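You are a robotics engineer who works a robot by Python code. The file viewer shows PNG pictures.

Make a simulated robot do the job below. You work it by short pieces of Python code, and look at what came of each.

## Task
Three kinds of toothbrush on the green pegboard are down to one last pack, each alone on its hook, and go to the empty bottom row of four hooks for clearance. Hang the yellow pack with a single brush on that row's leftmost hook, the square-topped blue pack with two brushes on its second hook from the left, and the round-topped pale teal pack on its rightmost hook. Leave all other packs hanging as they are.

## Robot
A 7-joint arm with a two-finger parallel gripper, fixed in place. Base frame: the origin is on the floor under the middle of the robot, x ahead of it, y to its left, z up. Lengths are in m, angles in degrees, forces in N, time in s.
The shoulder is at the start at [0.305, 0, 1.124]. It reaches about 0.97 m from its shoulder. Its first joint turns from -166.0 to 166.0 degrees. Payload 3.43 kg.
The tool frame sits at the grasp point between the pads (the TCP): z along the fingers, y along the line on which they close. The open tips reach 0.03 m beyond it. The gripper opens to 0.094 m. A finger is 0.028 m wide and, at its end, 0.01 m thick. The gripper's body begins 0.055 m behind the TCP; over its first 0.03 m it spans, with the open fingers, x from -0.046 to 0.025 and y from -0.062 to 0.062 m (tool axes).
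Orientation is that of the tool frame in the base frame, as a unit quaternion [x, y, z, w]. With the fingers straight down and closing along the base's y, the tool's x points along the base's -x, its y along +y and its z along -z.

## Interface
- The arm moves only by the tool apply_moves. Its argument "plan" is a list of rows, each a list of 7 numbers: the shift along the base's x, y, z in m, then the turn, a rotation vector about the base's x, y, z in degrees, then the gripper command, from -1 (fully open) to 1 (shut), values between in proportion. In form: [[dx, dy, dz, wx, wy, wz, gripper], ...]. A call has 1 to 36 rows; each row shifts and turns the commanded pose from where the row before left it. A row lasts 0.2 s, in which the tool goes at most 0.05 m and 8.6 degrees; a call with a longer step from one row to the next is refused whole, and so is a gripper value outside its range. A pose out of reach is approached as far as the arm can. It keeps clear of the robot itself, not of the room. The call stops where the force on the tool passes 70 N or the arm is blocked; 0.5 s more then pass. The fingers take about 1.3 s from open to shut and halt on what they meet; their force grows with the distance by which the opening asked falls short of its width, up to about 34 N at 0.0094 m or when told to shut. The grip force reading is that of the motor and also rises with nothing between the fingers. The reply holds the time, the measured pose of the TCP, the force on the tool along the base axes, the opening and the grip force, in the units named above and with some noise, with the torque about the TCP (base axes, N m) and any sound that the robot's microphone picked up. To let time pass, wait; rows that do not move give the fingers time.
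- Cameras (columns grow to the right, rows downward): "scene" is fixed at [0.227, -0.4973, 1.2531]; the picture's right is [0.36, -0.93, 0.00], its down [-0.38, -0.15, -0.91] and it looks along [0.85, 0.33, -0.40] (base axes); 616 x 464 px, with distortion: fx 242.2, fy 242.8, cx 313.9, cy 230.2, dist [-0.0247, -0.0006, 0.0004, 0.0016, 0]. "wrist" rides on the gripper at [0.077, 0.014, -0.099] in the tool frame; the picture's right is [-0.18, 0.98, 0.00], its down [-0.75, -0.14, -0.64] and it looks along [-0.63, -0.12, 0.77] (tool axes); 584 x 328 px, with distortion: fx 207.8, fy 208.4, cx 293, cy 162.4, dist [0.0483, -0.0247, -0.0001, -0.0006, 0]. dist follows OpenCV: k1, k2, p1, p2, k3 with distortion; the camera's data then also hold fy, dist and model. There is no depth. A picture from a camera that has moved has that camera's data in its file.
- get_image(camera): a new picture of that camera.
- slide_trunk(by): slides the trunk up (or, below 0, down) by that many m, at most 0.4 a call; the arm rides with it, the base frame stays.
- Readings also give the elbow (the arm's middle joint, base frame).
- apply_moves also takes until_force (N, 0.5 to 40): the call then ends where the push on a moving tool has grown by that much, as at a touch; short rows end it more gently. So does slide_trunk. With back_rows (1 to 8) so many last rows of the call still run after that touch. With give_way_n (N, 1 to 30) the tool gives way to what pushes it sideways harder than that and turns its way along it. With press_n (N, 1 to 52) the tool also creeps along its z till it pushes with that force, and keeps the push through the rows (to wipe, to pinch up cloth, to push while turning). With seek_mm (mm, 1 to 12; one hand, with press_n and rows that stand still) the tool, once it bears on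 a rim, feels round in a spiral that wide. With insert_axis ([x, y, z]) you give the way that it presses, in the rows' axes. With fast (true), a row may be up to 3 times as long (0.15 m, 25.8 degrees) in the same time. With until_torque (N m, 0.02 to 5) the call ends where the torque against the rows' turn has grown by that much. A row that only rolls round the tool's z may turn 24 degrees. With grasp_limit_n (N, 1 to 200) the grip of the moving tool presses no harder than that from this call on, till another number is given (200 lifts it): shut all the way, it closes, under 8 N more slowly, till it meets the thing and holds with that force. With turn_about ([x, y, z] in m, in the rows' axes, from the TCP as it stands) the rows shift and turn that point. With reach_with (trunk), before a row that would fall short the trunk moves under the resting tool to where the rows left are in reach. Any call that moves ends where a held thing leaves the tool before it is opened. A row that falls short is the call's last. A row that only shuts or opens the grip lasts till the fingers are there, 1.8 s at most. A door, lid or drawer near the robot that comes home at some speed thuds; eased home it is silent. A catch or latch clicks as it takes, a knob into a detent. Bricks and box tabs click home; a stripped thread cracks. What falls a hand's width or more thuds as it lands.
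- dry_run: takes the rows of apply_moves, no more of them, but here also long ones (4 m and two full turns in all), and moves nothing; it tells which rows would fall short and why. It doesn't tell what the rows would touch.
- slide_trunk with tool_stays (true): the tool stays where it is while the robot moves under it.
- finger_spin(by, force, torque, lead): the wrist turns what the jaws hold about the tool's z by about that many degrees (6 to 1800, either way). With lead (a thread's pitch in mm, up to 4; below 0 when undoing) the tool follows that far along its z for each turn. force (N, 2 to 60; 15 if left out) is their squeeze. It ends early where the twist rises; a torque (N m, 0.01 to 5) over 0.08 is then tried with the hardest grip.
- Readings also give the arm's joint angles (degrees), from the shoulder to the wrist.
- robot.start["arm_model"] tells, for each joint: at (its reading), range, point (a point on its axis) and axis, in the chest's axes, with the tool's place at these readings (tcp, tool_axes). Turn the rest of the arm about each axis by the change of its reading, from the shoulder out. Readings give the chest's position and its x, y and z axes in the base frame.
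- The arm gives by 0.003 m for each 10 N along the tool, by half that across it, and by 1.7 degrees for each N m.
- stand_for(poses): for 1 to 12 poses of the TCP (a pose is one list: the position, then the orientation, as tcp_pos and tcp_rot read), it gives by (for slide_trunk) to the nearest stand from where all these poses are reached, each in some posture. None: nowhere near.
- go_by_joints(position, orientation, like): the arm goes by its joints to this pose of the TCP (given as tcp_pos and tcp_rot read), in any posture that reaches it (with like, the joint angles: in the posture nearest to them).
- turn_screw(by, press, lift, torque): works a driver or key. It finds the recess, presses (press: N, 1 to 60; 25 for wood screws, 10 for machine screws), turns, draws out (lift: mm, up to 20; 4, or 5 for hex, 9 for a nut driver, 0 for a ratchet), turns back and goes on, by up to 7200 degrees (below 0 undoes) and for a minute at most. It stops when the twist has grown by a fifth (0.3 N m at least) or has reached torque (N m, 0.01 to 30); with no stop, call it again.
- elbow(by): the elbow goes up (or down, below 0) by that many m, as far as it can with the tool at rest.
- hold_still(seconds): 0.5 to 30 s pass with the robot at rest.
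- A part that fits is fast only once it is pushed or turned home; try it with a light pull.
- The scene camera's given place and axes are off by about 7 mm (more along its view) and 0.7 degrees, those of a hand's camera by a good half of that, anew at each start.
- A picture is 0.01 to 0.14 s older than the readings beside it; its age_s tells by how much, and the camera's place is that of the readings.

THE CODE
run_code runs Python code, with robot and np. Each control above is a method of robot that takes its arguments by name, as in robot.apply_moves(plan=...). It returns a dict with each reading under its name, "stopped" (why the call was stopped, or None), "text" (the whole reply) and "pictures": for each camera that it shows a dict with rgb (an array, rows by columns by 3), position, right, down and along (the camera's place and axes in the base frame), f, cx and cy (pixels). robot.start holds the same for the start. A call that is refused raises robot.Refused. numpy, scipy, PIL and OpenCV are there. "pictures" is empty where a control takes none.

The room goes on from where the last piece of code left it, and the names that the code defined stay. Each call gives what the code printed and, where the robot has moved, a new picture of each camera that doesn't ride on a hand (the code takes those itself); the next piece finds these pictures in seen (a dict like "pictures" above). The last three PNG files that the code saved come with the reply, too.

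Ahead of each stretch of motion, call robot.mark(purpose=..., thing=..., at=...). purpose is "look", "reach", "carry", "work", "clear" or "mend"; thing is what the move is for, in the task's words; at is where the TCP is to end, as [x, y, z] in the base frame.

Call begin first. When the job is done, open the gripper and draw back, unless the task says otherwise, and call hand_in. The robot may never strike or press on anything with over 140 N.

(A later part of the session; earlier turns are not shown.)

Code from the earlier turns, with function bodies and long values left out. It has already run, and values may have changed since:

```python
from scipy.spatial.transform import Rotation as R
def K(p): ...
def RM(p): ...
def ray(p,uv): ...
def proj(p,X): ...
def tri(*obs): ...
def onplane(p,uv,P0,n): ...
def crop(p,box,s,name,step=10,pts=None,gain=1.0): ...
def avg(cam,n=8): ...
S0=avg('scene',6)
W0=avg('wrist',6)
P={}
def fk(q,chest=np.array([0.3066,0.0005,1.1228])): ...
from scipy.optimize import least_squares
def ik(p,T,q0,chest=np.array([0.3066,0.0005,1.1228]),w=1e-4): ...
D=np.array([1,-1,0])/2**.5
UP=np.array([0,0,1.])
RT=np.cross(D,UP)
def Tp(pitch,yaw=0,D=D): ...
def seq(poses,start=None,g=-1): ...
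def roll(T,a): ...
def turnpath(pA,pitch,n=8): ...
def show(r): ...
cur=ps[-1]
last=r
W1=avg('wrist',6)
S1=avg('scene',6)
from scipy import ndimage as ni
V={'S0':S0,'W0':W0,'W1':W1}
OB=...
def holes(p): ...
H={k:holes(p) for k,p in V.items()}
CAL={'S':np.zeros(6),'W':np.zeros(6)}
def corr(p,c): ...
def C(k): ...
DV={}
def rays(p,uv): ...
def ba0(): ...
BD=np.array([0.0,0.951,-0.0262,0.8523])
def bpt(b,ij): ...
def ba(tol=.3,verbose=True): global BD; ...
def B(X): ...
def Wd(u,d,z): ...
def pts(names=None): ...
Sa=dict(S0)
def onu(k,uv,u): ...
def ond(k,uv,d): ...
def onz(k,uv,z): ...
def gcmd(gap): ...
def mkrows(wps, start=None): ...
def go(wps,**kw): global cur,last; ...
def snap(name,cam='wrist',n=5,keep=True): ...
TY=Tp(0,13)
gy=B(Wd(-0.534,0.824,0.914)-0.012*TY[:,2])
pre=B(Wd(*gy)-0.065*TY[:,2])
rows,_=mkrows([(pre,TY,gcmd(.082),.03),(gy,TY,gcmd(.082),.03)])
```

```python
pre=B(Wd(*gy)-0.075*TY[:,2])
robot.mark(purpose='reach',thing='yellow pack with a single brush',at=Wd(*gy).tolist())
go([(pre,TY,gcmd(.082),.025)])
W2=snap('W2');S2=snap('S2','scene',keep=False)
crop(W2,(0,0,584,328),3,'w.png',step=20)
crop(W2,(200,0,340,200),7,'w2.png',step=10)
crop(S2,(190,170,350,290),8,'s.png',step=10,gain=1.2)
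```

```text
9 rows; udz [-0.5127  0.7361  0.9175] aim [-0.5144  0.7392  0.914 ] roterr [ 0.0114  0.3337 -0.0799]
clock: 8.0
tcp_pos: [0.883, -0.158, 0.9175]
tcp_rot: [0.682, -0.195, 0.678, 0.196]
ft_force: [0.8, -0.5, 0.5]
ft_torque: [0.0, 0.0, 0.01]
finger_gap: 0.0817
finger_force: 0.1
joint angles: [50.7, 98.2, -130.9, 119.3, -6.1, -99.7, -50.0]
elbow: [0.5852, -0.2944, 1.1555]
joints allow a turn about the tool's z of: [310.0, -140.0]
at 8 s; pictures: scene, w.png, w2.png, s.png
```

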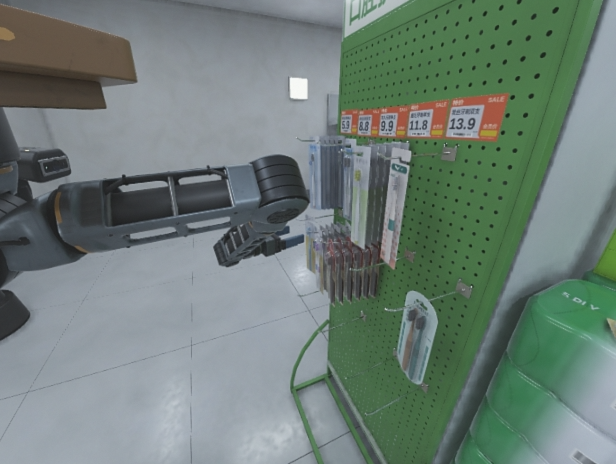

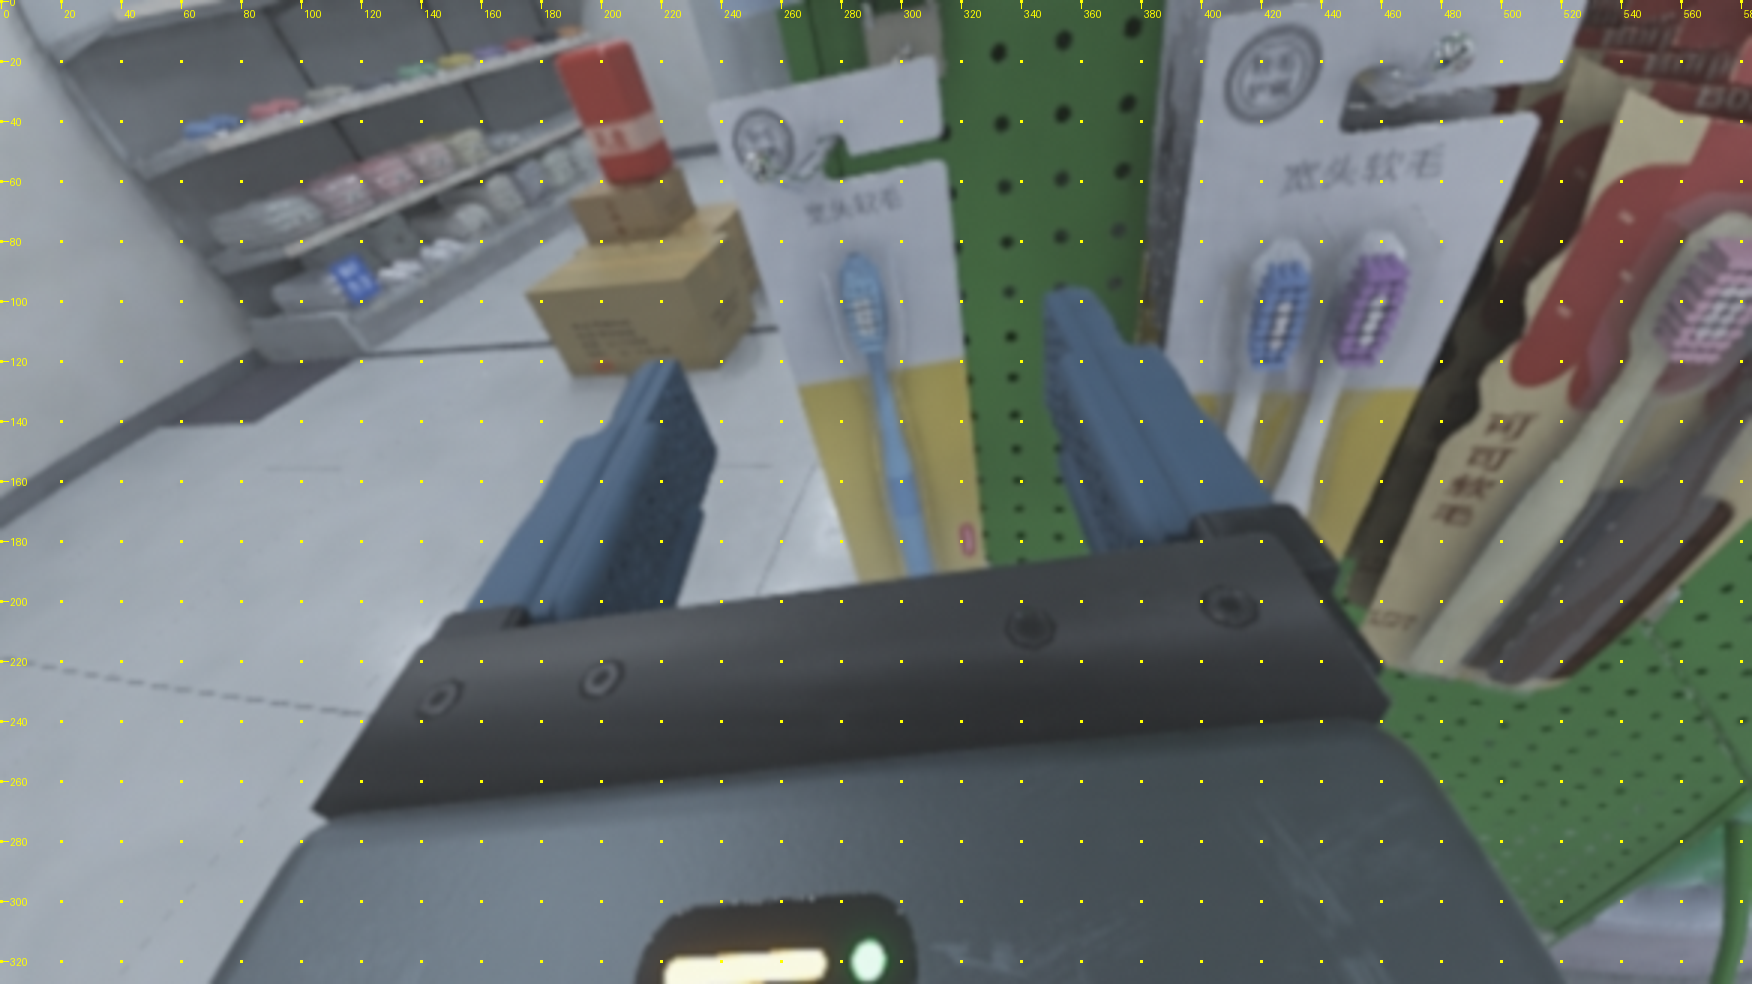

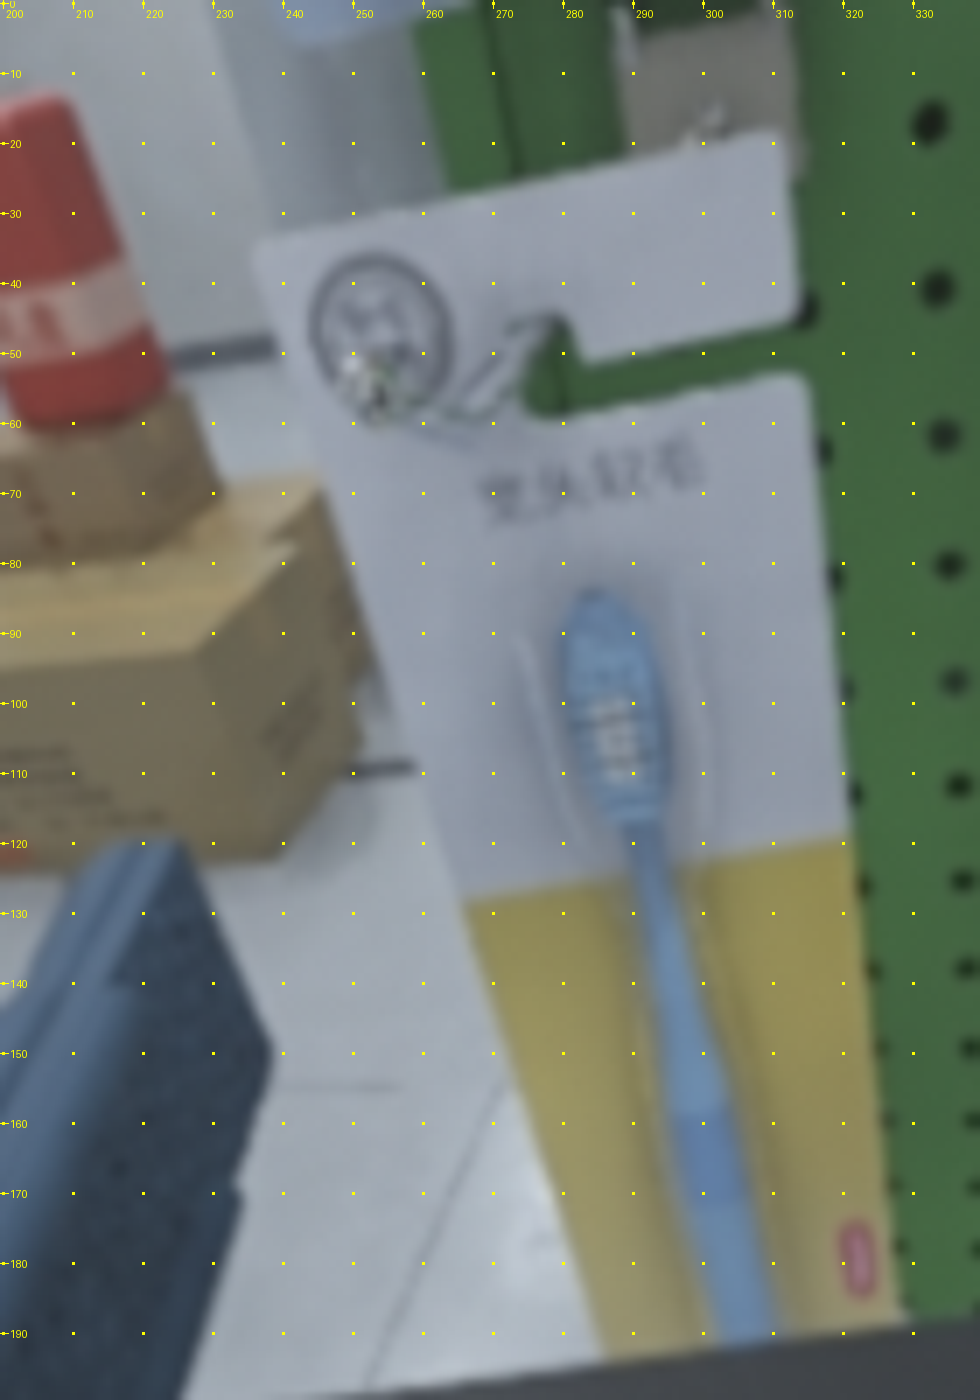

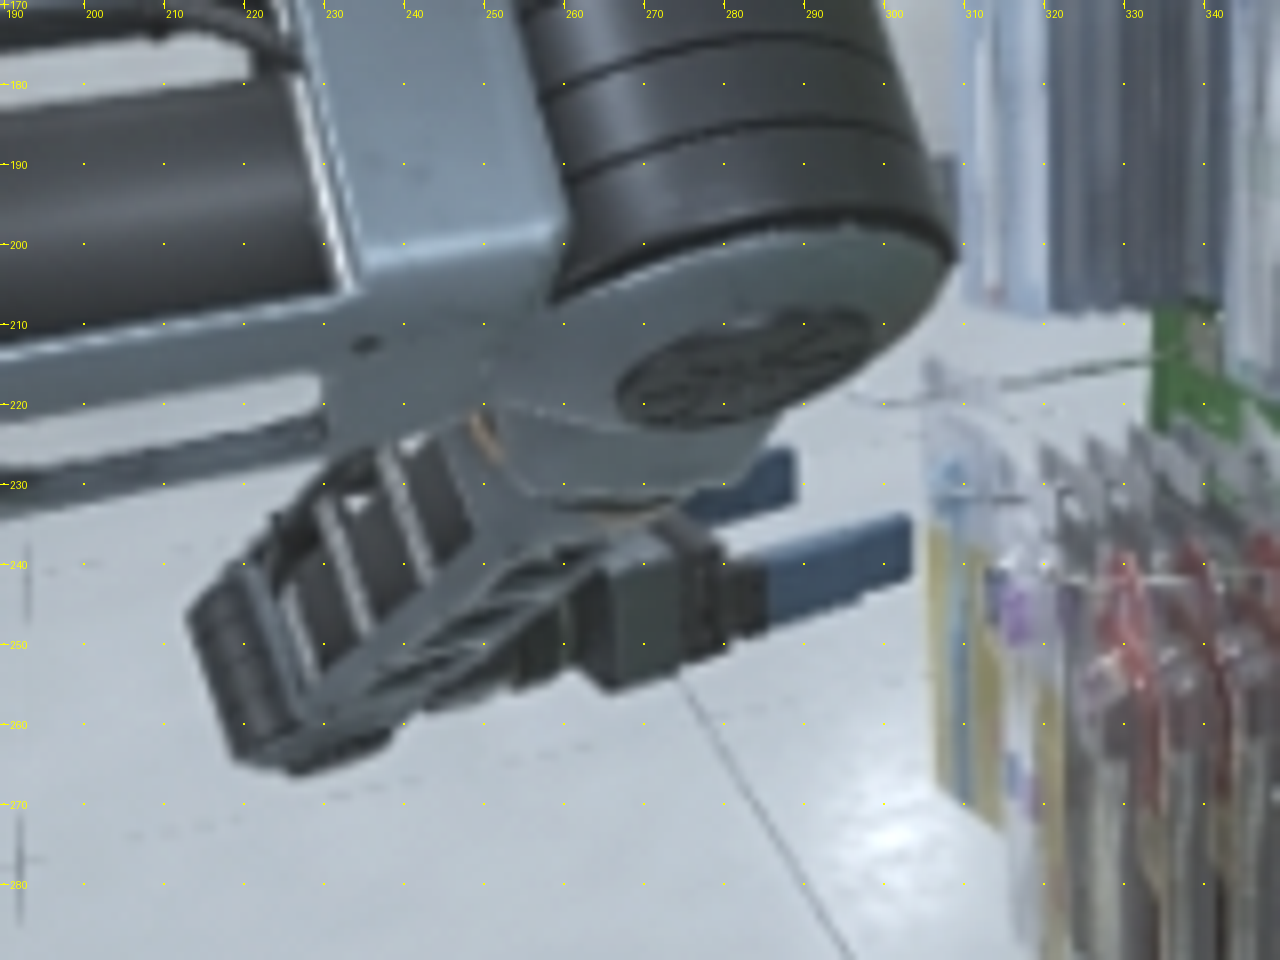

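```python
def add(k,d):
    for n,uv in d.items(): OB.setdefault(n,{})[k]=uv
add('W2',{'yelTL':(235.3,34),'yelTR':(311,17.7),'yelML':(265.5,128.5),'yelMR':(320.8,118.7),'m1tip':(251.5,53.5),'yslotU':(314,45),'yslotL':(314.8,52.6),'ydot':(322,179.5),'m2tip':(484,17),'yhole':(276,47.5)})
add('W1',{'yelTR':(296.3,20.7),'yelMR':(303,70),'yslotU':(298.2,33),'yslotL':(298.6,36.6),'ydot':(304.2,103),'m2tip':(367.2,37),'yhole':(278.9,38.7)})
add('W0',{'ydot':(233.4,135.3)})
OB['m1tip'].pop('W0')
ba(.25);pts([n for n in OB if n[0]=='y' or 'tip' in n])
def tool(r): return np.array(r['tcp_pos']),R.from_quat(r['tcp_rot']).as_matrix()
for k in('W0','W1','W2'):
    p_,T_=tool(V[k]['r']);print(k,T_.T@(V[k]['position']-p_),T_.T@(C(k)['position']-p_))
p_,T_=tool(last);g=last['finger_gap']/2
print('finger corners W',proj(C('W2'),p_+np.array([[.014,-g,.03],[-.014,-g,.03],[.014,g,.03],[-.014,g,.03]])@T_.T))
print('finger corners S',proj(C('S0'),p_+np.array([[.014,-g,.03],[-.014,-g,.03],[.014,g+.01,.03],[-.014,g+.01,.03]])@T_.T))
p1_,T1_=tool(W1['r']);print(proj(C('S0'),p1_+np.array([[.014,-.047,.03],[-.014,-.047,.03],[.014,.057,.03],[-.014,.057,.03]])@T1_.T))
```

```text
{'S': array([ 0.0031,  0.0009, -0.0123,  0.01  ,  0.0057, -0.0081]), 'W': array([ 0.0038,  0.0028, -0.0019,  0.0012,  0.0058,  0.0024])} [-0.0005  0.9482 -0.0237  0.8534] sd [0.0005 0.0005 0.0015 0.0008 0.0006 0.0009 0.0012 0.0011 0.0006 0.0012]
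S0 295 med 0.11 [ 0.      0.     -0.0001  0.0001  0.     -0.0001]
W0 67 med 0.12 [ 0.0001  0.0001  0.0001 -0.0004  0.0001 -0.0004]
W1 70 med 0.12 [ 0.0002 -0.0003  0.0001  0.0004  0.0002 -0.0001]
W2 69 med 0.15 [-0.0002  0.0003 -0.0002  0.     -0.0002  0.0006]
b4tip [-0.0615  0.765   0.643 ] [[0.1, -0.3], [-0.3, -0.8], [-0.6, -0.3]]
b3tip [-0.1577  0.7684  0.643 ] [[0.0, -0.0], [0.0, -0.1]]
b2tip [-0.3344  0.7677  0.6425] [[-0.5, 0.4], [-0.3, 0.6]]
m4tip [-0.1861  0.7732  0.9665] [[-0.0, 0.0], [-0.0, 0.0]]
bluetip [-0.3881  0.7784  1.2225] [[-0.0, 0.0], [-0.0, 0.1]]
yelBR [-0.5051  0.8325  0.7439] [[0.1, -0.0], [0.4, -0.1], [0.3, -0.3]]
yelBL [-0.5627  0.821   0.7404] [[-0.5, 0.4], [-0.1, 0.4], [-0.0, -0.4]]
yelTL [-0.5622  0.8155  0.9708] [[-0.0, 0.1], [0.2, -0.0], [-0.4, 0.3]]
yelML [-0.563   0.8182  0.8828] [[-0.3, 0.3], [-0.0, 0.0], [-0.1, 0.1], [-0.4, 0.5]]
b1tip [-0.532   0.7685  0.6436] [[0.0, -0.2], [-0.1, -0.2]]
m1tip [-0.5311  0.7696  0.9652] [[-0.1, -0.1], [-0.2, -0.2], [0.9, 0.8]]
y2BL [-0.4451  0.8157  0.7291] [[0.0, 0.0], [0.0, 0.0]]
m3tip [-0.338   0.7682  0.9707] [[-0.0, -0.1], [-0.1, -0.1]]
yelTR [-0.5038  0.8302  0.9707] [[0.2, -0.1], [-0.1, 0.1]]
yelMR [-0.5041  0.8273  0.8866] [[-0.2, 0.1], [0.1, -0.1]]
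yslotU [-0.5036  0.8304  0.9523] [[0.2, -0.1], [-0.1, 0.1]]
yslotL [-0.5037  0.8305  0.9467] [[0.1, -0.1], [-0.1, 0.0]]
ydot [-0.5124  0.8362  0.7892] [[0.1, 0.0], [-0.1, -0.1], [0.0, -0.0]]
m2tip [-0.4152  0.7731  0.9652] [[-0.5, -0.0], [0.1, 0.0]]
yhole [-0.5332  0.8212  0.9565] [[-0.1, 0.1], [0.1, -0.1]]
W0 [ 0.0776  0.0135 -0.0984] [ 0.0758  0.0171 -0.1017]
W1 [ 0.0743  0.0141 -0.0997] [ 0.0728  0.0179 -0.1028]
W2 [ 0.0765  0.0158 -0.0993] [ 0.0747  0.0192 -0.1029]
finger corners W [[224.2415 118.0514]
 [238.3    149.7172]
 [341.5505  97.458 ]
 [342.7424 133.4015]]
finger corners S [[289.3513 225.5411]
 [289.5648 232.778 ]
 [304.0399 234.1086]
 [304.0735 241.838 ]]
[[243.6974 195.7221]
 [240.7123 203.8408]
 [249.6225 204.8219]
 [246.2114 213.9092]]
at 8 s; pictures: none, as the robot has not moved
```

```python
p_,T_=tool(robot.start);CT=T_.T@RM(W0).T;CP=T_.T@(W0['position']-p_);print(CT.T,CP)
def toolp(p):
    T=RM(p).T@CT.T;return p['position']-T@CP,T
for k in('W1','W2'):
    a,T=toolp(V[k]);print(k,a,B(a),R.from_matrix(T@tool(V[k]['r'])[1].T).as_rotvec(degrees=True))
for i in range(4):
    g=robot.get_image(camera='wrist');a,T=toolp(g['pictures']['wrist']);print(B(a),R.from_matrix(T@TY.T).as_rotvec(degrees=True),g['taken'])
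print(g['text'])
for uv in((258,58.5),(263,61),(267,59),(272,52)):print(uv,onu('W2',uv,-0.532),onz('W2',uv,0.956))
for uv in((295.5,218.7),(301,220),(307,219),(316,217.6),(332,214.8)):print(onu('S0',uv,-0.533))
print(ond('W2',(301,18),0.946))
n_=TY[:,2]
for uv in((272,46),(280.5,44.5),(283,51.5),(274,58.5),(283,58.5),(276,44.7)):print(uv,B(onplane(C('W2'),uv,P['yhole'],n_)))
crop(W2,(235,25,300,75),20,'w2.png',step=5,gain=1.3)
```

```text
[[-0.1841  0.9829 -0.0002]
 [-0.7539 -0.1413 -0.6416]
 [-0.6307 -0.118   0.767 ]] [ 0.0776  0.0135 -0.0984]
W1 [ 0.775  -0.0384  1.0502] [-0.5209  0.5752  1.0502] [ 0.0091 -0.0402 -0.0255]
W2 [ 0.8811 -0.1591  0.9163] [-0.5105  0.7355  0.9163] [0.01   0.0672 0.2167]
[-0.5105  0.7355  0.9163] [0.0208 0.4009 0.1369] 
[-0.5105  0.7355  0.9163] [0.0208 0.4009 0.1369] 
[-0.5105  0.7355  0.9163] [0.0208 0.4009 0.1369] 
[-0.5105  0.7355  0.9163] [0.0208 0.4009 0.1369] 
taken
(258, 58.5) [-0.532   0.7782  0.9605] [-0.5406  0.7976  0.956 ]
(263, 61) [-0.532   0.7852  0.9569] [-0.5336  0.7891  0.956 ]
(267, 59) [-0.532   0.7933  0.9559] [-0.5318  0.7928  0.956 ]
(272, 52) [-0.532   0.8067  0.9569] [-0.5335  0.8109  0.956 ]
[-0.533   0.7707  0.9642]
[-0.533   0.7908  0.9565]
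[-0.533   0.8133  0.9569]
[-0.533   0.848   0.9572]
[-0.533   0.9122  0.959 ]
[-0.5362  0.946   0.9587]
(272, 46) [-0.5359  0.8206  0.9582]
(280.5, 44.5) [-0.5291  0.8221  0.958 ]
(283, 51.5) [-0.5282  0.8223  0.9527]
(274, 58.5) [-0.5365  0.8204  0.949 ]
(283, 58.5) [-0.5293  0.8221  0.9476]
(276, 44.7) [-0.5326  0.8213  0.9585]
at 8 s; pictures: w2.png
```

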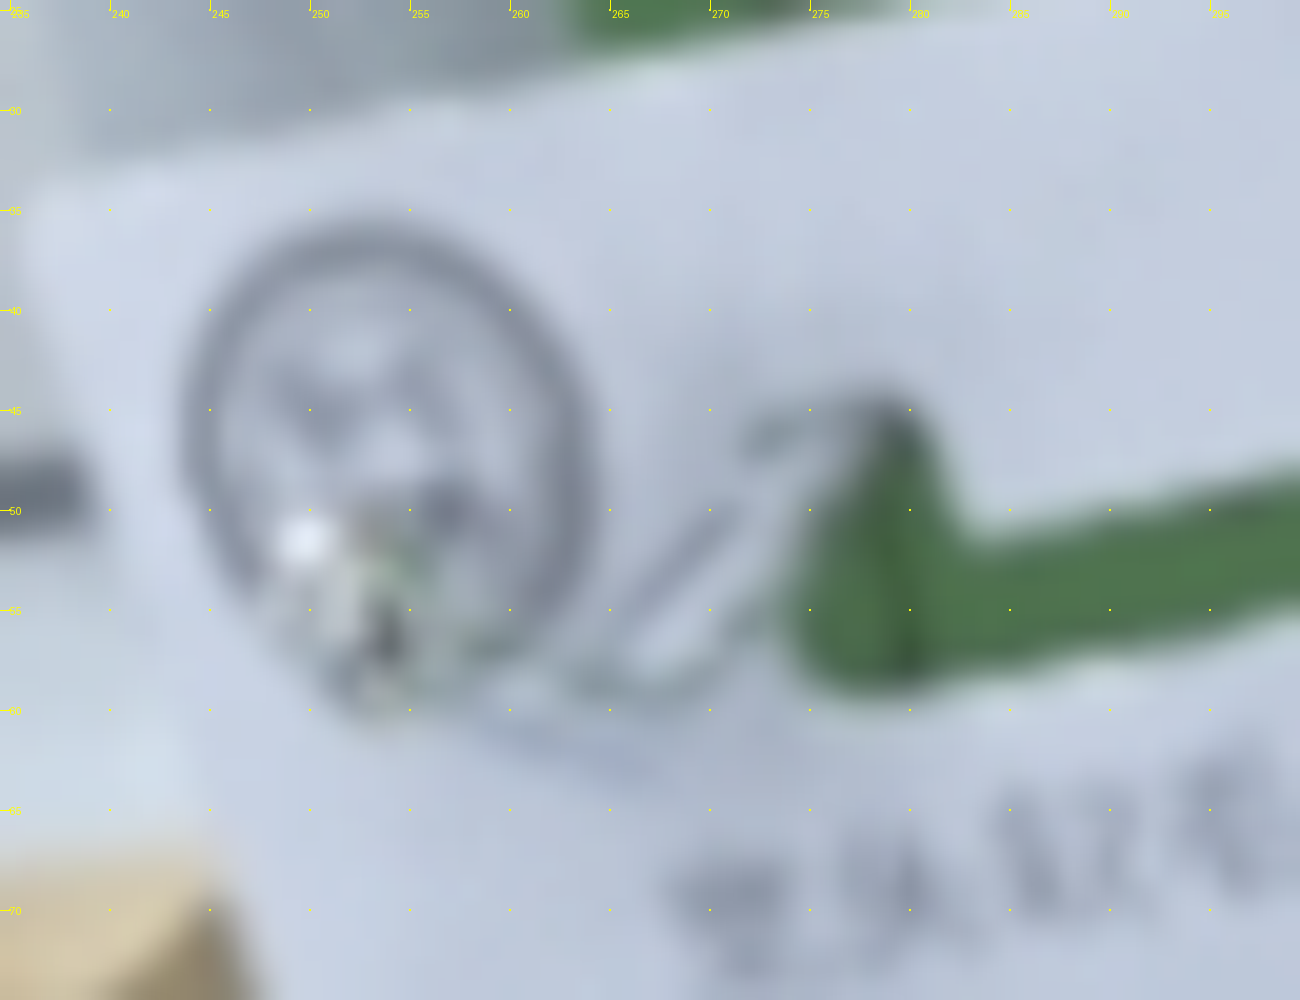

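```python
def tcam(c=None):
    p=dict(W0);p['position']=CP.copy();p['right'],p['down'],p['along']=CT.T
    return corr(p,CAL['W'] if c is None else c)
ex,ey,ez=np.eye(3)
for c in(np.zeros(6),CAL['W']):
    t=tcam(c)
    print([onplane(t,uv,[0.022,0,0],ex) for uv in((145.5,232.3),(200,225.5),(343,208.5),(409,201.7))])
    print([onplane(t,uv,[0,0,0.029],ez) for uv in((225,119.7),(238.6,150),(347.7,97),(348,134))])
    print([onplane(t,uv,[0,0,0.029],ez) for uv in((217.3,121.3),(231,151.3),(357,96),(356.3,131.5))])
crop(W2,(130,100,260,250),8,'w.png',step=10,gain=1.6)
crop(W2,(320,80,450,230),8,'w2.png',step=10,gain=1.6)
```

```text
[array([ 0.022 , -0.0493, -0.0572]), array([ 0.022 , -0.0292, -0.0572]), array([ 0.022 ,  0.0192, -0.0571]), array([ 0.022 ,  0.0388, -0.0572])]
[array([ 0.0183, -0.0445,  0.029 ]), array([-0.0076, -0.0444,  0.029 ]), array([0.0191, 0.0376, 0.029 ]), array([-0.0085,  0.0374,  0.029 ])]
[array([ 0.0181, -0.0501,  0.029 ]), array([-0.0077, -0.0505,  0.029 ]), array([0.0186, 0.0433, 0.029 ]), array([-0.0075,  0.0432,  0.029 ])]
[array([ 0.022 , -0.0433, -0.0615]), array([ 0.022 , -0.0239, -0.0615]), array([ 0.022 ,  0.023 , -0.0616]), array([ 0.022 ,  0.042 , -0.0618])]
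[array([ 0.0152, -0.0413,  0.029 ]), array([-0.0113, -0.0412,  0.029 ]), array([0.0159, 0.0428, 0.029 ]), array([-0.0124,  0.0426,  0.029 ])]
[array([ 0.015, -0.047,  0.029]), array([-0.0114, -0.0474,  0.029 ]), array([0.0154, 0.0487, 0.029 ]), array([-0.0114,  0.0486,  0.029 ])]
at 8 s; pictures: w.png, w2.png
```

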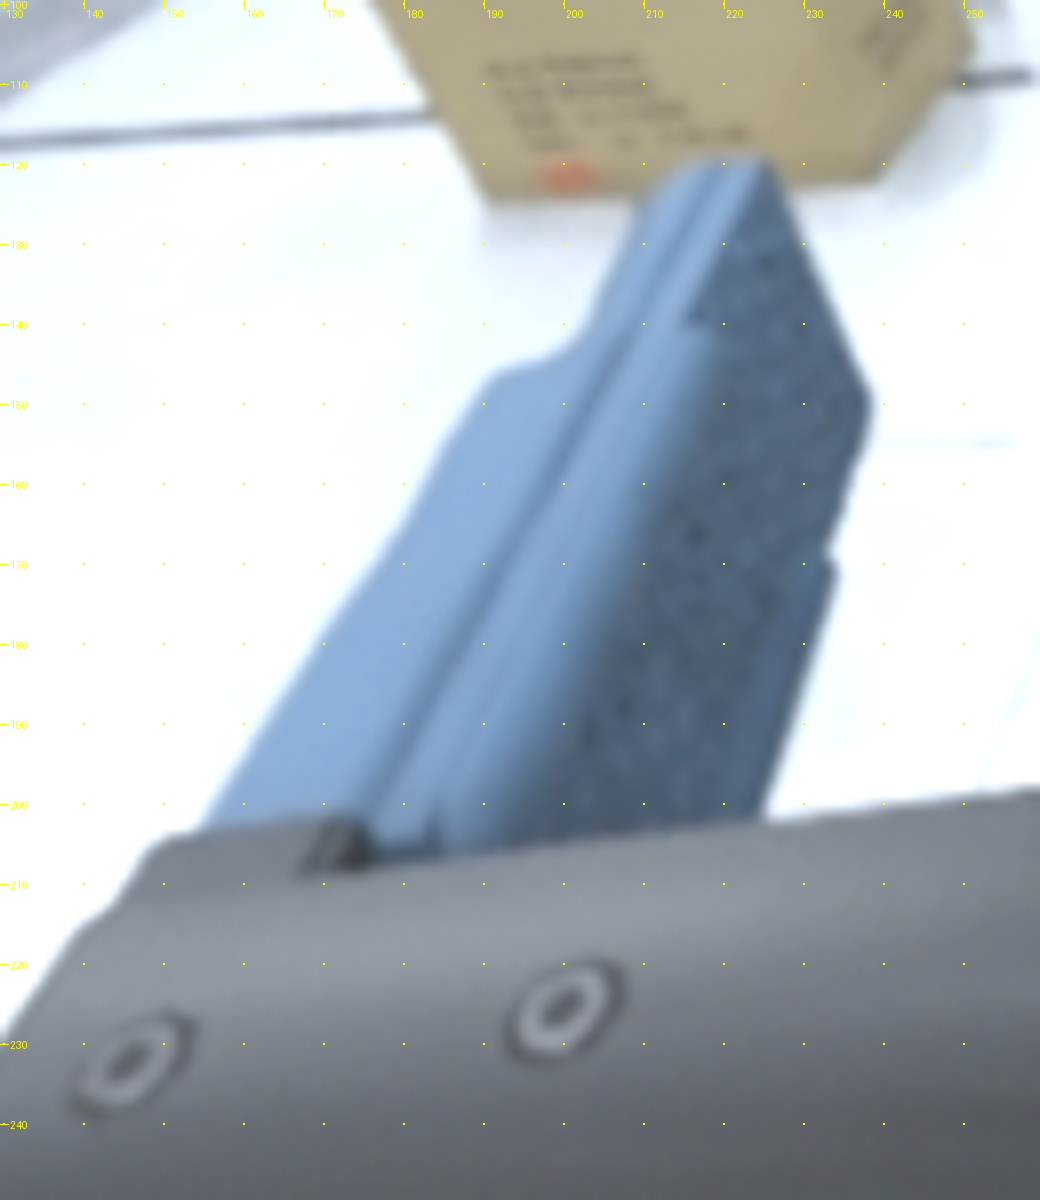

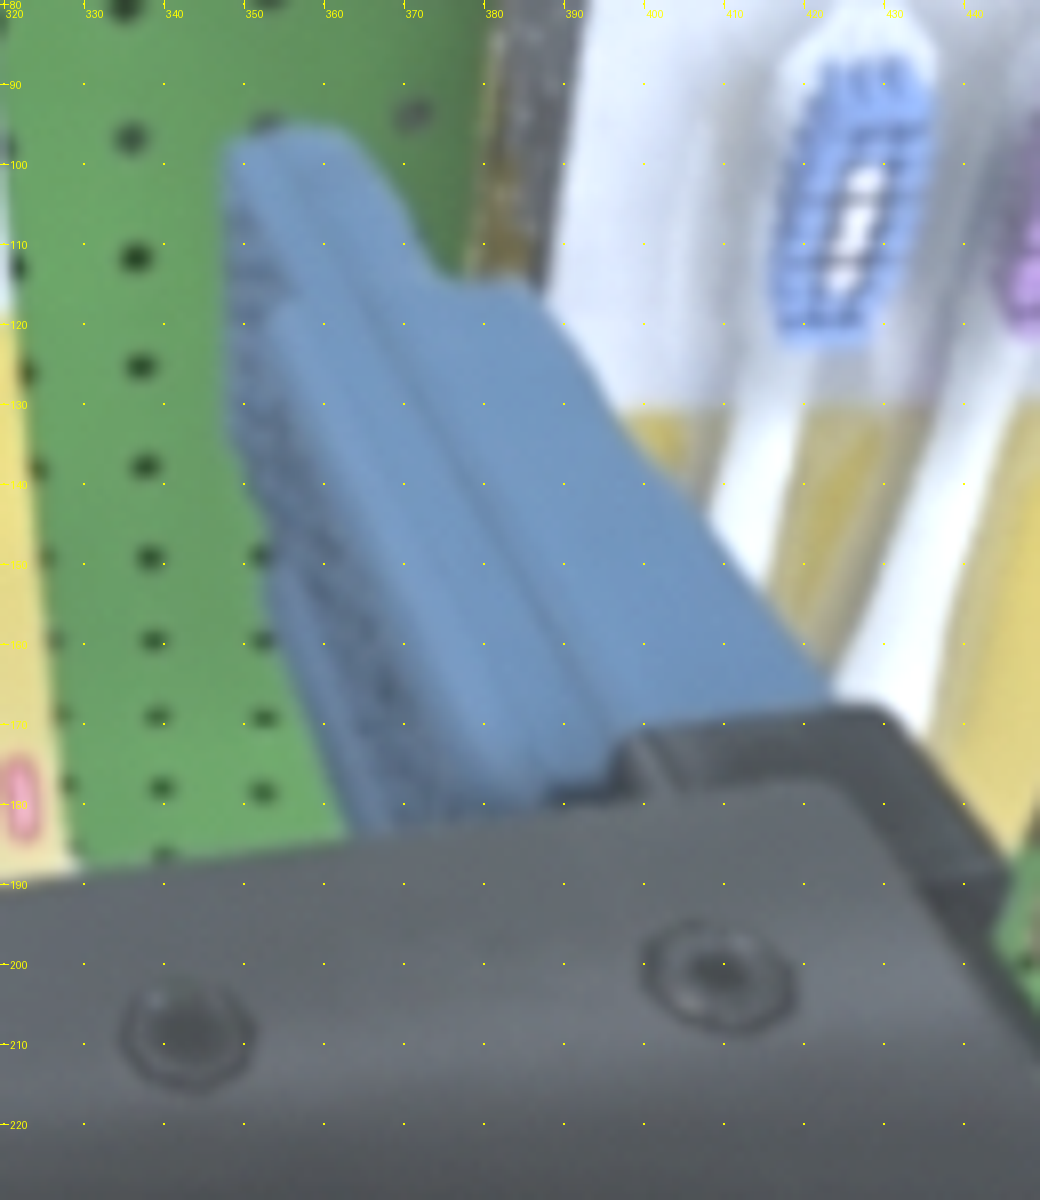

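```python
def rest():
    return toolp(robot.get_image(camera='wrist')['pictures']['wrist'])
def go(wps,sync=True,**kw):
    global cur,last
    if sync: cur=rest()
    rows,end=mkrows(wps);r=robot.apply_moves(plan=rows,**kw);last=r;cur=end
    a,T=rest()
    print(len(rows),'rows; read',B(r['tcp_pos']),'rest',B(a),'aim',B(end[0]),'roterr',R.from_matrix(T@end[1].T).as_rotvec(degrees=True),'STOPPED',r['stopped']);print(r['text'])
    return r
gy=B(Wd(-0.5331,0.8238,0.914)-TY@[0,0.0005,0.015]);print(gy)
robot.mark(purpose='reach',thing='yellow pack with a single brush',at=Wd(*gy).tolist())
go([(B(Wd(*gy)-0.012*TY[:,2]),TY,gcmd(.082),.02),(gy,TY,gcmd(.082),.006)])
W3=snap('W3')
crop(W3,(150,0,450,220),5,'w.png',step=10,pts=proj(C('W3'),[P[n] for n in('yelTL','yelTR','yhole','m1tip','yslotU','yslotL','yelML','yelMR')]))
a,T=toolp(W3)
for n in('yelTL','yelTR','yhole','m1tip','yslotU','yslotL'):print(n,T.T@(P[n]-a))
```

```text
[-0.5302  0.8091  0.914 ]
6 rows; read [-0.5346  0.8111  0.9141] rest [-0.5323  0.8096  0.9122] aim [-0.5302  0.8091  0.914 ] roterr [0.1934 0.0232 0.1273] STOPPED None
clock: 9.5
tcp_pos: [0.9515, -0.1955, 0.9141]
tcp_rot: [0.68, -0.196, 0.68, 0.193]
ft_force: [0.5, 0.8, 0.4]
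ft_torque: [-0.02, 0.03, 0.01]
finger_gap: 0.0817
finger_force: 0.0
joint angles: [51.3, 95.4, -127.3, 106.2, -7.5, -87.6, -52.5]
elbow: [0.5828, -0.2955, 1.1362]
joints allow a turn about the tool's z of: [310.0, -140.0]
trunk travel left (down, up): [-0.239, 0.251]
chest position: [0.3074, -0.0014, 1.1201]
chest axes: [[1.0, 0.0, -0.0016], [0.0, 1.0, 0.0004], [0.0016, -0.0004, 1.0]]
yelTL [ 0.0586 -0.0279  0.0124]
yelTR [0.0585 0.0323 0.0134]
yhole [0.0443 0.0017 0.0114]
m1tip [ 0.0529 -0.008  -0.0393]
yslotU [0.0402 0.0326 0.0136]
yslotL [0.0346 0.0326 0.0138]
at 9 s; pictures: scene, w.png
```

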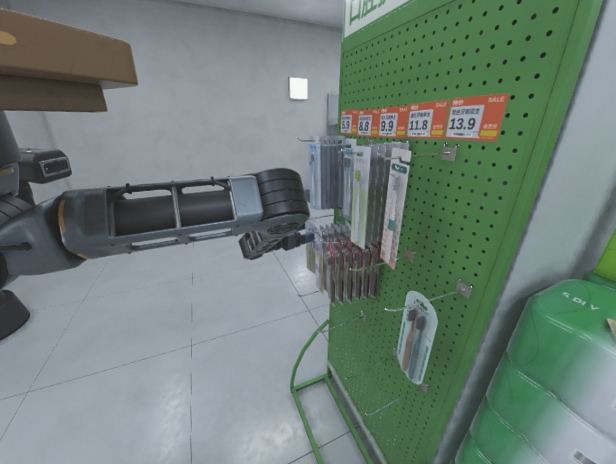

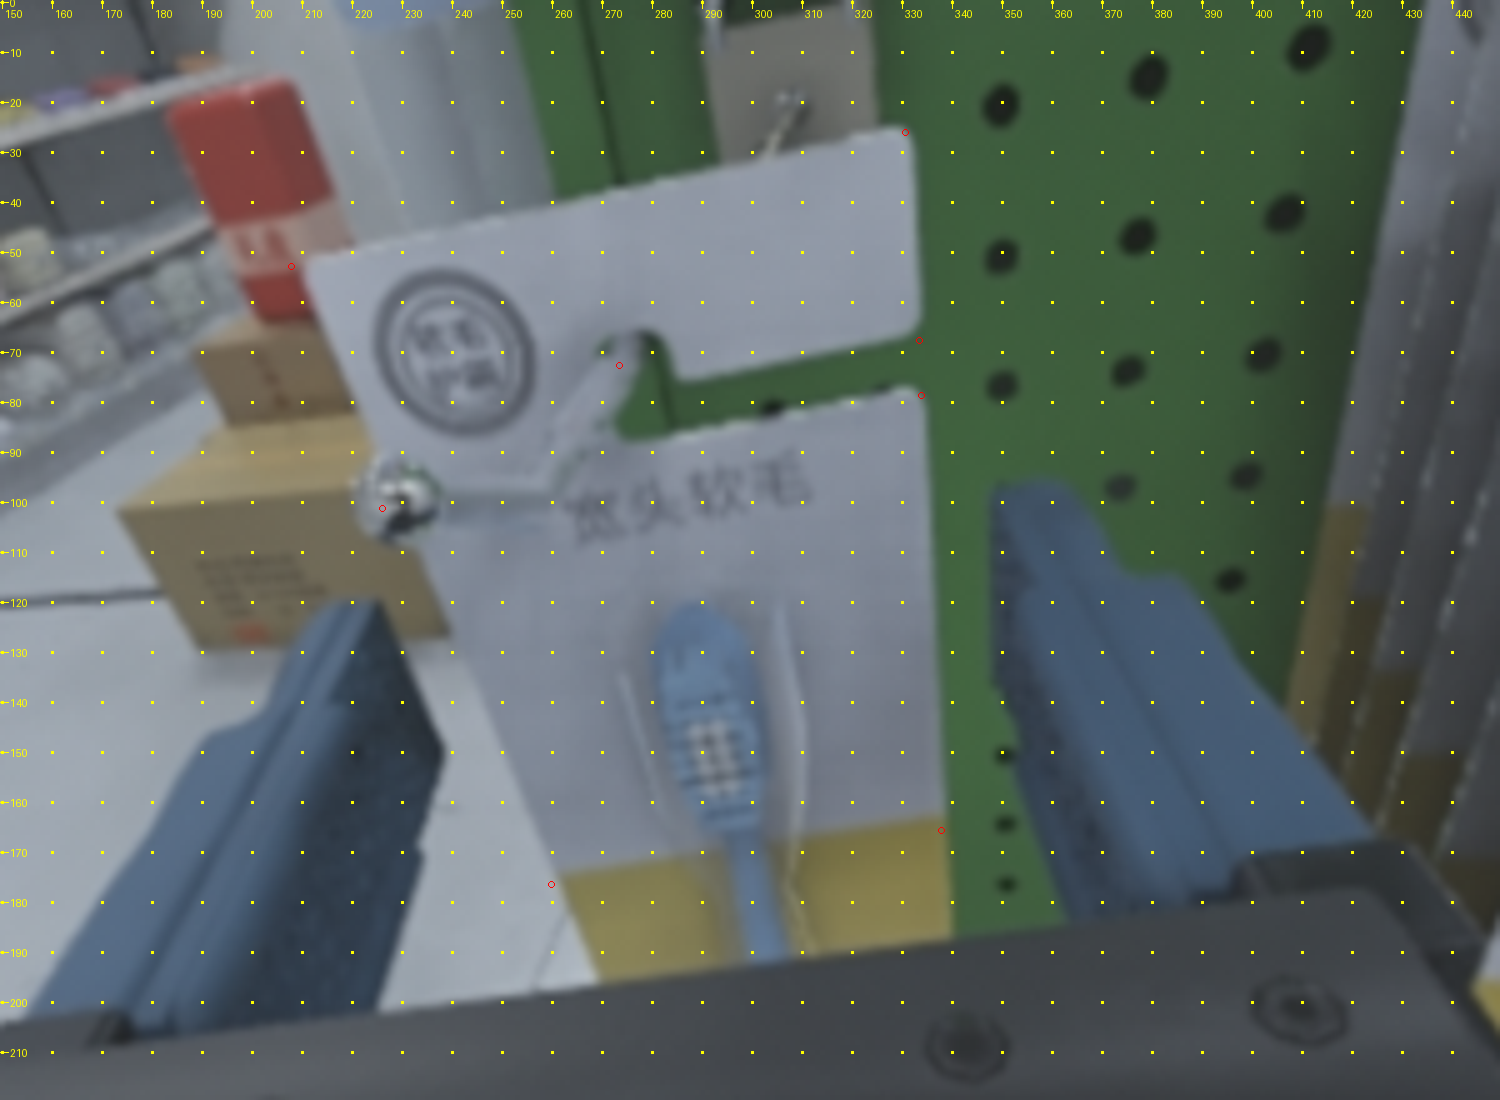

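```python
a,T=rest();t_=B(a+T@[0,0.0022,0])
robot.mark(purpose='reach',thing='yellow pack with a single brush',at=Wd(*t_).tolist())
go([(t_,T,gcmd(.07),.02),(t_,T,1,.02),(t_,T,1,.02)],grasp_limit_n=12)
W4=snap('W4')
crop(W4,(150,0,450,220),5,'w.png',step=10,pts=proj(C('W4'),[P[n] for n in('yelTL','yelTR','yhole','m1tip','yslotU','yslotL','yelML','yelMR')]))
```

```text
3 rows; read [-0.5326  0.8095  0.9146] rest [-0.53    0.8096  0.913 ] aim [-0.5302  0.8101  0.9122] roterr [-0.1279 -0.1163 -0.0009] STOPPED None
clock: 12.3
tcp_pos: [0.949, -0.1958, 0.9146]
tcp_rot: [0.68, -0.195, 0.68, 0.195]
ft_force: [-0.9, 1.1, -0.3]
mean force: [0.46, 0.11, 0.21]
ft_torque: [0.02, 0.0, 0.01]
finger_gap: 0.0594
finger_force: 9.6
joint angles: [51.6, 95.4, -127.4, 106.4, -7.8, -87.6, -52.5]
elbow: [0.5804, -0.2967, 1.134]
joints allow a turn about the tool's z of: [310.0, -140.0]
trunk travel left (down, up): [-0.239, 0.251]
chest position: [0.3074, -0.0014, 1.1201]
chest axes: [[1.0, 0.0, -0.0016], [0.0, 1.0, 0.0004], [0.0016, -0.0004, 1.0]]
at 12 s; pictures: scene, w.png
```

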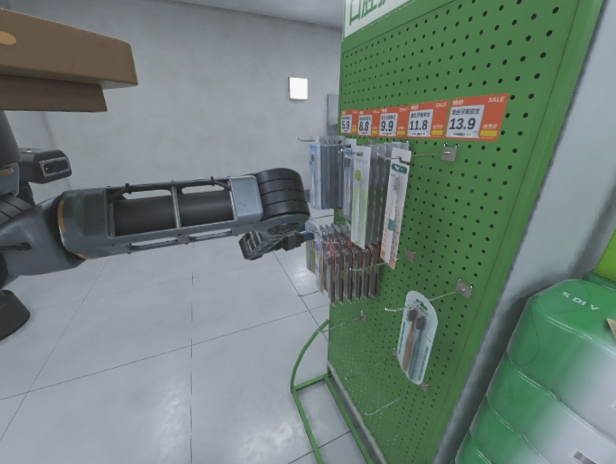

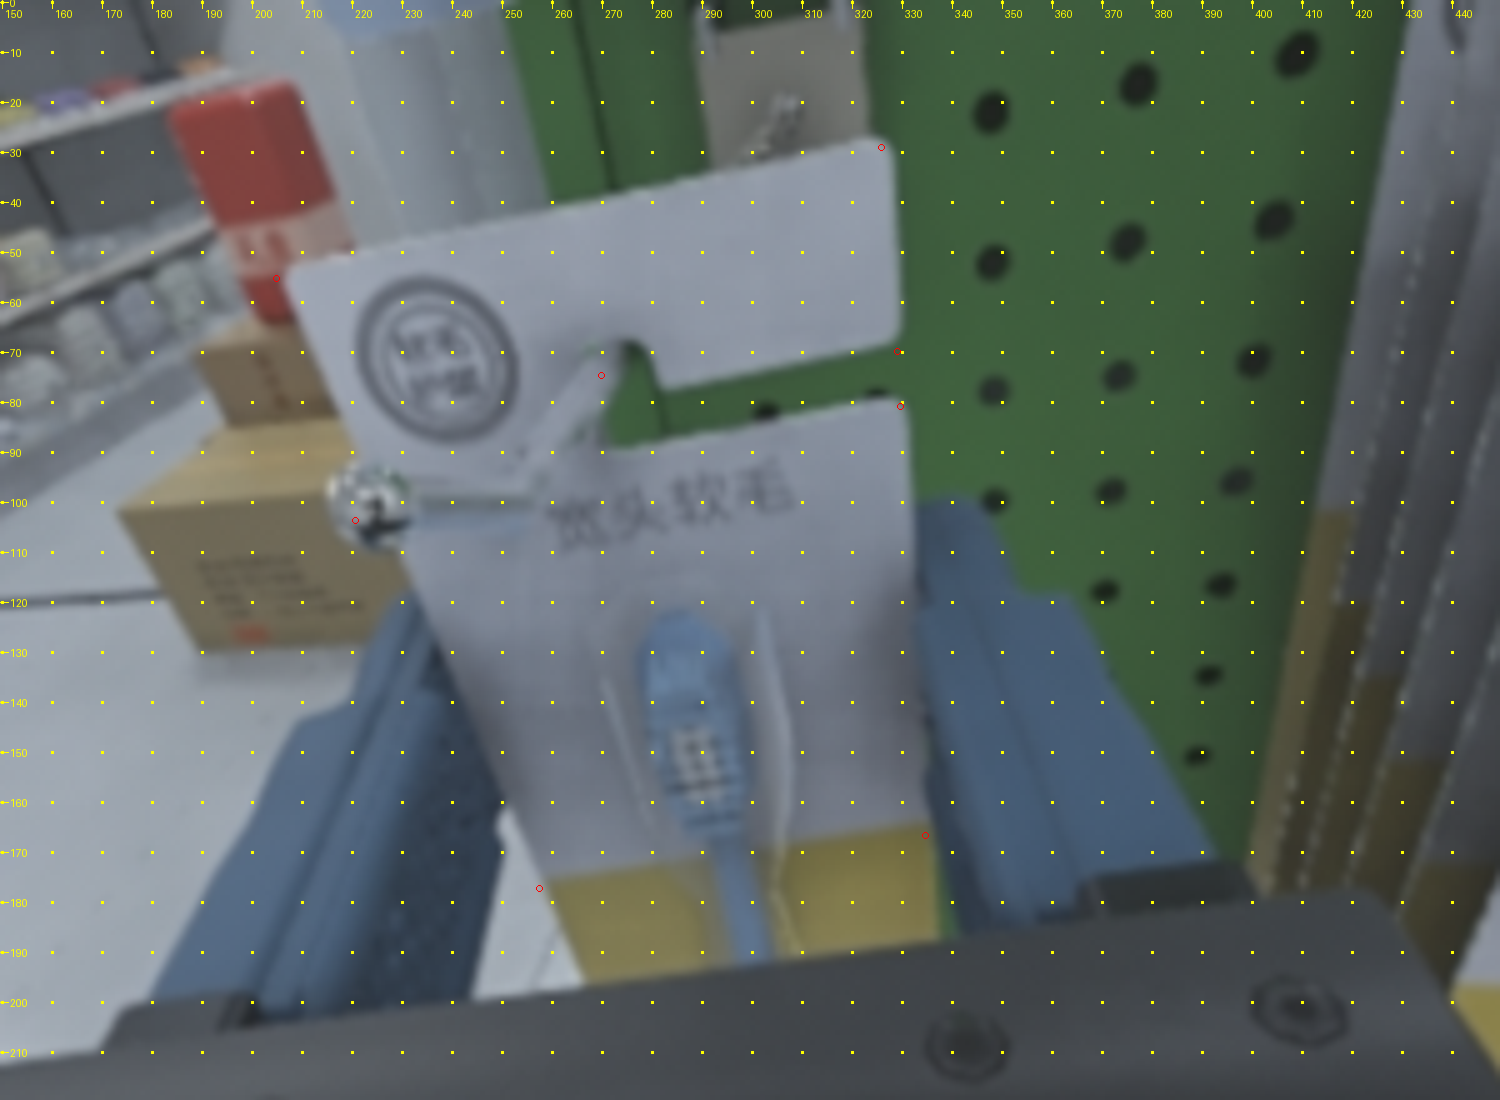

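```python
add('W3',{'yelTL':(209.5,51.5),'yelTR':(331.7,23.7),'yelML':(261,174.7),'yelMR':(338.7,162.8),'m1tip':(228.7,99.5),'yslotU':(333.8,66),'yslotL':(334.3,76.3)})
OB['m1tip']['W2']=(251.8,53.6)
import inspect
SV=np.r_[[.0008]*3,[.001]*3]
src_ba=None
def ba(tol=.3,verbose=True):
    global BD
    names=[n for n in OB if len(OB[n])>1];ks=list(V);M={}
    r_=R.from_rotvec([0,0,BD[0]]);n_=r_.apply(D);t_=r_.apply(RT);o=bpt(BD,np.zeros((1,2)))[0]
    for k in ks:
        if k not in H: H[k]=holes2(V[k]) if k[0]=='W' else holes(V[k])
        if len(H[k])==0: continue
        p=C(k);d=rays(p,H[k]);X=p['position']+d*(((o-p['position'])@n_)/(d@n_))[:,None]
        ij=np.c_[(X-o)@t_,(X-o)[:,2]]/.025;ok=(np.abs(ij-ij.round()).max(1)<tol)&(ij[:,0]<.5)&(ij[:,0]>-21.5)&(X[:,2]<1.455)&(X[:,2]>.2)
        if ok.any(): M[k]=(ij.round()[ok],H[k][ok])
    X0=np.array([tri(*[(C(k),uv) for k,uv in OB[n].items()])[0] for n in names]);nv=len(ks)
    idx={k:[i for i,n in enumerate(names) if k in OB[n]] for k in ks};uvs={k:np.array([OB[names[i]][k] for i in idx[k]]) for k in ks}
    def f(x):
        X=x[16+6*nv:].reshape(-1,3)
        r=[x[:3]/.006,x[3:6]/np.radians(.5),(x[6:9]-CW0[:3])/.0007,(x[9:12]-CW0[3:])/np.radians(.2),(x[16:16+6*nv].reshape(-1,6)/SV).ravel()]
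        for i,k in enumerate(ks):
            c=corr(V[k],(x[:6] if k[0]=='S' else x[6:12])+x[16+6*i:22+6*i])
            if k in M:
                e=((proj(c,bpt(x[12:16],M[k][0]))-M[k][1])/.35).ravel();r.append(e/(1+e**2/4)**.35)
            if idx[k]:
                e=((proj(c,X[idx[k]])-uvs[k])/.6).ravel();r.append(e/(1+e**2/4)**.25)
        return np.concatenate(r)
    s=least_squares(f,np.r_[CAL['S'],CAL['W'],BD,np.concatenate([DV.get(k,np.zeros(6)) for k in ks]),X0.ravel()],max_nfev=12)
    CAL['S']=s.x[:6];CAL['W']=s.x[6:12];BD=s.x[12:16]
    for i,k in enumerate(ks):DV[k]=s.x[16+6*i:22+6*i]
    if verbose:
        print(CAL,BD)
        for k,(ij,uv) in list(M.items())[-5:]:print(k,len(ij),'med',np.median(np.linalg.norm(proj(C(k),bpt(BD,ij))-uv,axis=1)).round(2),DV[k])
def holes2(p):
    a=p['rgb'].astype(float);g=ni.gaussian_filter(a[...,1],.7)
    gm=((a[...,1]>1.2*a[...,0])&(a[...,1]>1.2*a[...,2]))
    bg=ni.grey_closing(g,size=(17,17));bg=np.minimum(bg,ni.median_filter(g,21)+2)
    d=(bg-g)/bg.clip(1);lab,n=ni.label(d>.16);out=[]
    for i,sl in enumerate(ni.find_objects(lab)):
        if sl[0].start<3 or sl[1].start<3 or sl[0].stop>g.shape[0]-3 or sl[1].stop>g.shape[1]-3: continue
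        sl=tuple(slice(s_.start-3,s_.stop+3) for s_ in sl);m=lab[sl]==i+1
        if not 3<=m.sum()<200: continue
        ring=ni.binary_dilation(m,iterations=3)&~ni.binary_dilation(m)
        if gm[sl][ring].mean()<.98: continue
        cy,cx=ni.center_of_mass(m*(d[sl]-.12));out.append((sl[1].start+cx,sl[0].start+cy))
    return np.array(out).reshape(-1,2)
CW0=CAL['W'].copy();H.pop('W2')
ba(.2);pts([n for n in OB if n[0]=='y' or n in('m1tip','b1tip')])
def tp(k):
    # tool pose consistent with the fitted camera of view k
    c=C(k);t=tcam();T=RM(c).T@RM(t);return c['position']-T@t['position'],T
for k in('W3','W4'):print(k,B(tp(k)[0]),B(toolp(V[k])[0]))
n_=np.cross(P['yelTR']-P['yelTL'],P['yelTL']-P['yelBL']);n_/=np.linalg.norm(n_);print(B(n_))
for uv in((263.5,70.5),(277.5,67),(282,77.5),(269,90),(284,87.5),(270,68),(269,73)):print(uv,B(onplane(C('W4'),uv,P['yelTL'],n_)))
for uv in((251,96),(260,85)):print(uv,onz('W4',uv,0.957))
crop(W4,(200,45,300,120),14,'w2.png',step=5,gain=1.3)
```

```text
{'S': array([ 0.0034,  0.0006, -0.0122,  0.0099,  0.0059, -0.0079]), 'W': array([ 0.0037,  0.0029, -0.002 ,  0.001 ,  0.0057,  0.0024])} [-0.0009  0.9487 -0.0235  0.8537]
W0 67 med 0.12 [ 0.0001  0.0002  0.0002 -0.0006 -0.0001 -0.0006]
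W1 70 med 0.13 [ 0.0004 -0.001   0.0001  0.0007  0.0003  0.0001]
W2 38 med 0.18 [ 0.0002 -0.0002 -0.0001  0.0005 -0.0002  0.0003]
W3 13 med 0.08 [-0.0003  0.0004 -0.0005 -0.0002  0.0001  0.0002]
W4 15 med 0.09 [-0.0007  0.0007  0.0001 -0.0004 -0.0001 -0.0001]
yelBR [-0.505   0.8332  0.7441] [[0.1, -0.0], [0.4, -0.1], [0.3, -0.3]]
yelBL [-0.5625  0.8217  0.7406] [[-0.5, 0.4], [-0.2, 0.4], [-0.0, -0.4]]
yelTL [-0.562   0.816   0.9711] [[-0.1, 0.1], [0.1, 0.0], [-0.4, 0.2], [0.1, -0.1]]
yelML [-0.5629  0.8189  0.883 ] [[-0.4, 0.3], [-0.1, 0.1], [-0.1, 0.1], [-0.3, 0.4], [-0.1, 0.1]]
b1tip [-0.5318  0.7684  0.6454] [[0.0, -0.2], [-0.1, -0.2]]
m1tip [-0.531   0.7703  0.9653] [[-0.1, -0.0], [-0.2, -0.2], [0.8, 0.8], [0.4, -0.8]]
y2BL [-0.4451  0.8159  0.7299] [[0.0, 0.0], [0.0, 0.0]]
yelTR [-0.5036  0.8305  0.9711] [[0.2, -0.4], [-0.1, 0.1], [0.1, 0.5]]
yelMR [-0.504   0.8294  0.8859] [[-0.0, 0.0], [-0.0, -0.3], [-0.1, 0.7]]
yslotU [-0.5035  0.831   0.9526] [[0.1, -0.2], [-0.2, 0.1], [0.4, 0.0]]
yslotL [-0.5036  0.8309  0.9471] [[-0.0, -0.3], [-0.1, 0.0], [0.3, 0.5]]
ydot [-0.5123  0.8369  0.7892] [[0.1, -0.0], [-0.1, -0.0], [0.0, -0.0]]
yhole [-0.533   0.8218  0.9568] [[-0.1, 0.1], [0.0, -0.0]]
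W3 [-0.5324  0.8089  0.9122] [-0.5323  0.8096  0.9122]
W4 [-0.5307  0.809   0.9125] [-0.53    0.8096  0.913 ]
[ 0.2415 -0.9701 -0.0246]
(263.5, 70.5) [-0.5377  0.8224  0.9579]
(277.5, 67) [-0.5302  0.8242  0.9582]
(282, 77.5) [-0.5292  0.8246  0.9525]
(269, 90) [-0.5376  0.8227  0.9473]
(284, 87.5) [-0.5293  0.8247  0.947 ]
(270, 68) [-0.5341  0.8233  0.9584]
(269, 73) [-0.5353  0.823   0.9561]
(251, 96) [-0.5333  0.7922  0.957 ]
(260, 85) [-0.5334  0.804   0.957 ]
at 12 s; pictures: w2.png
```

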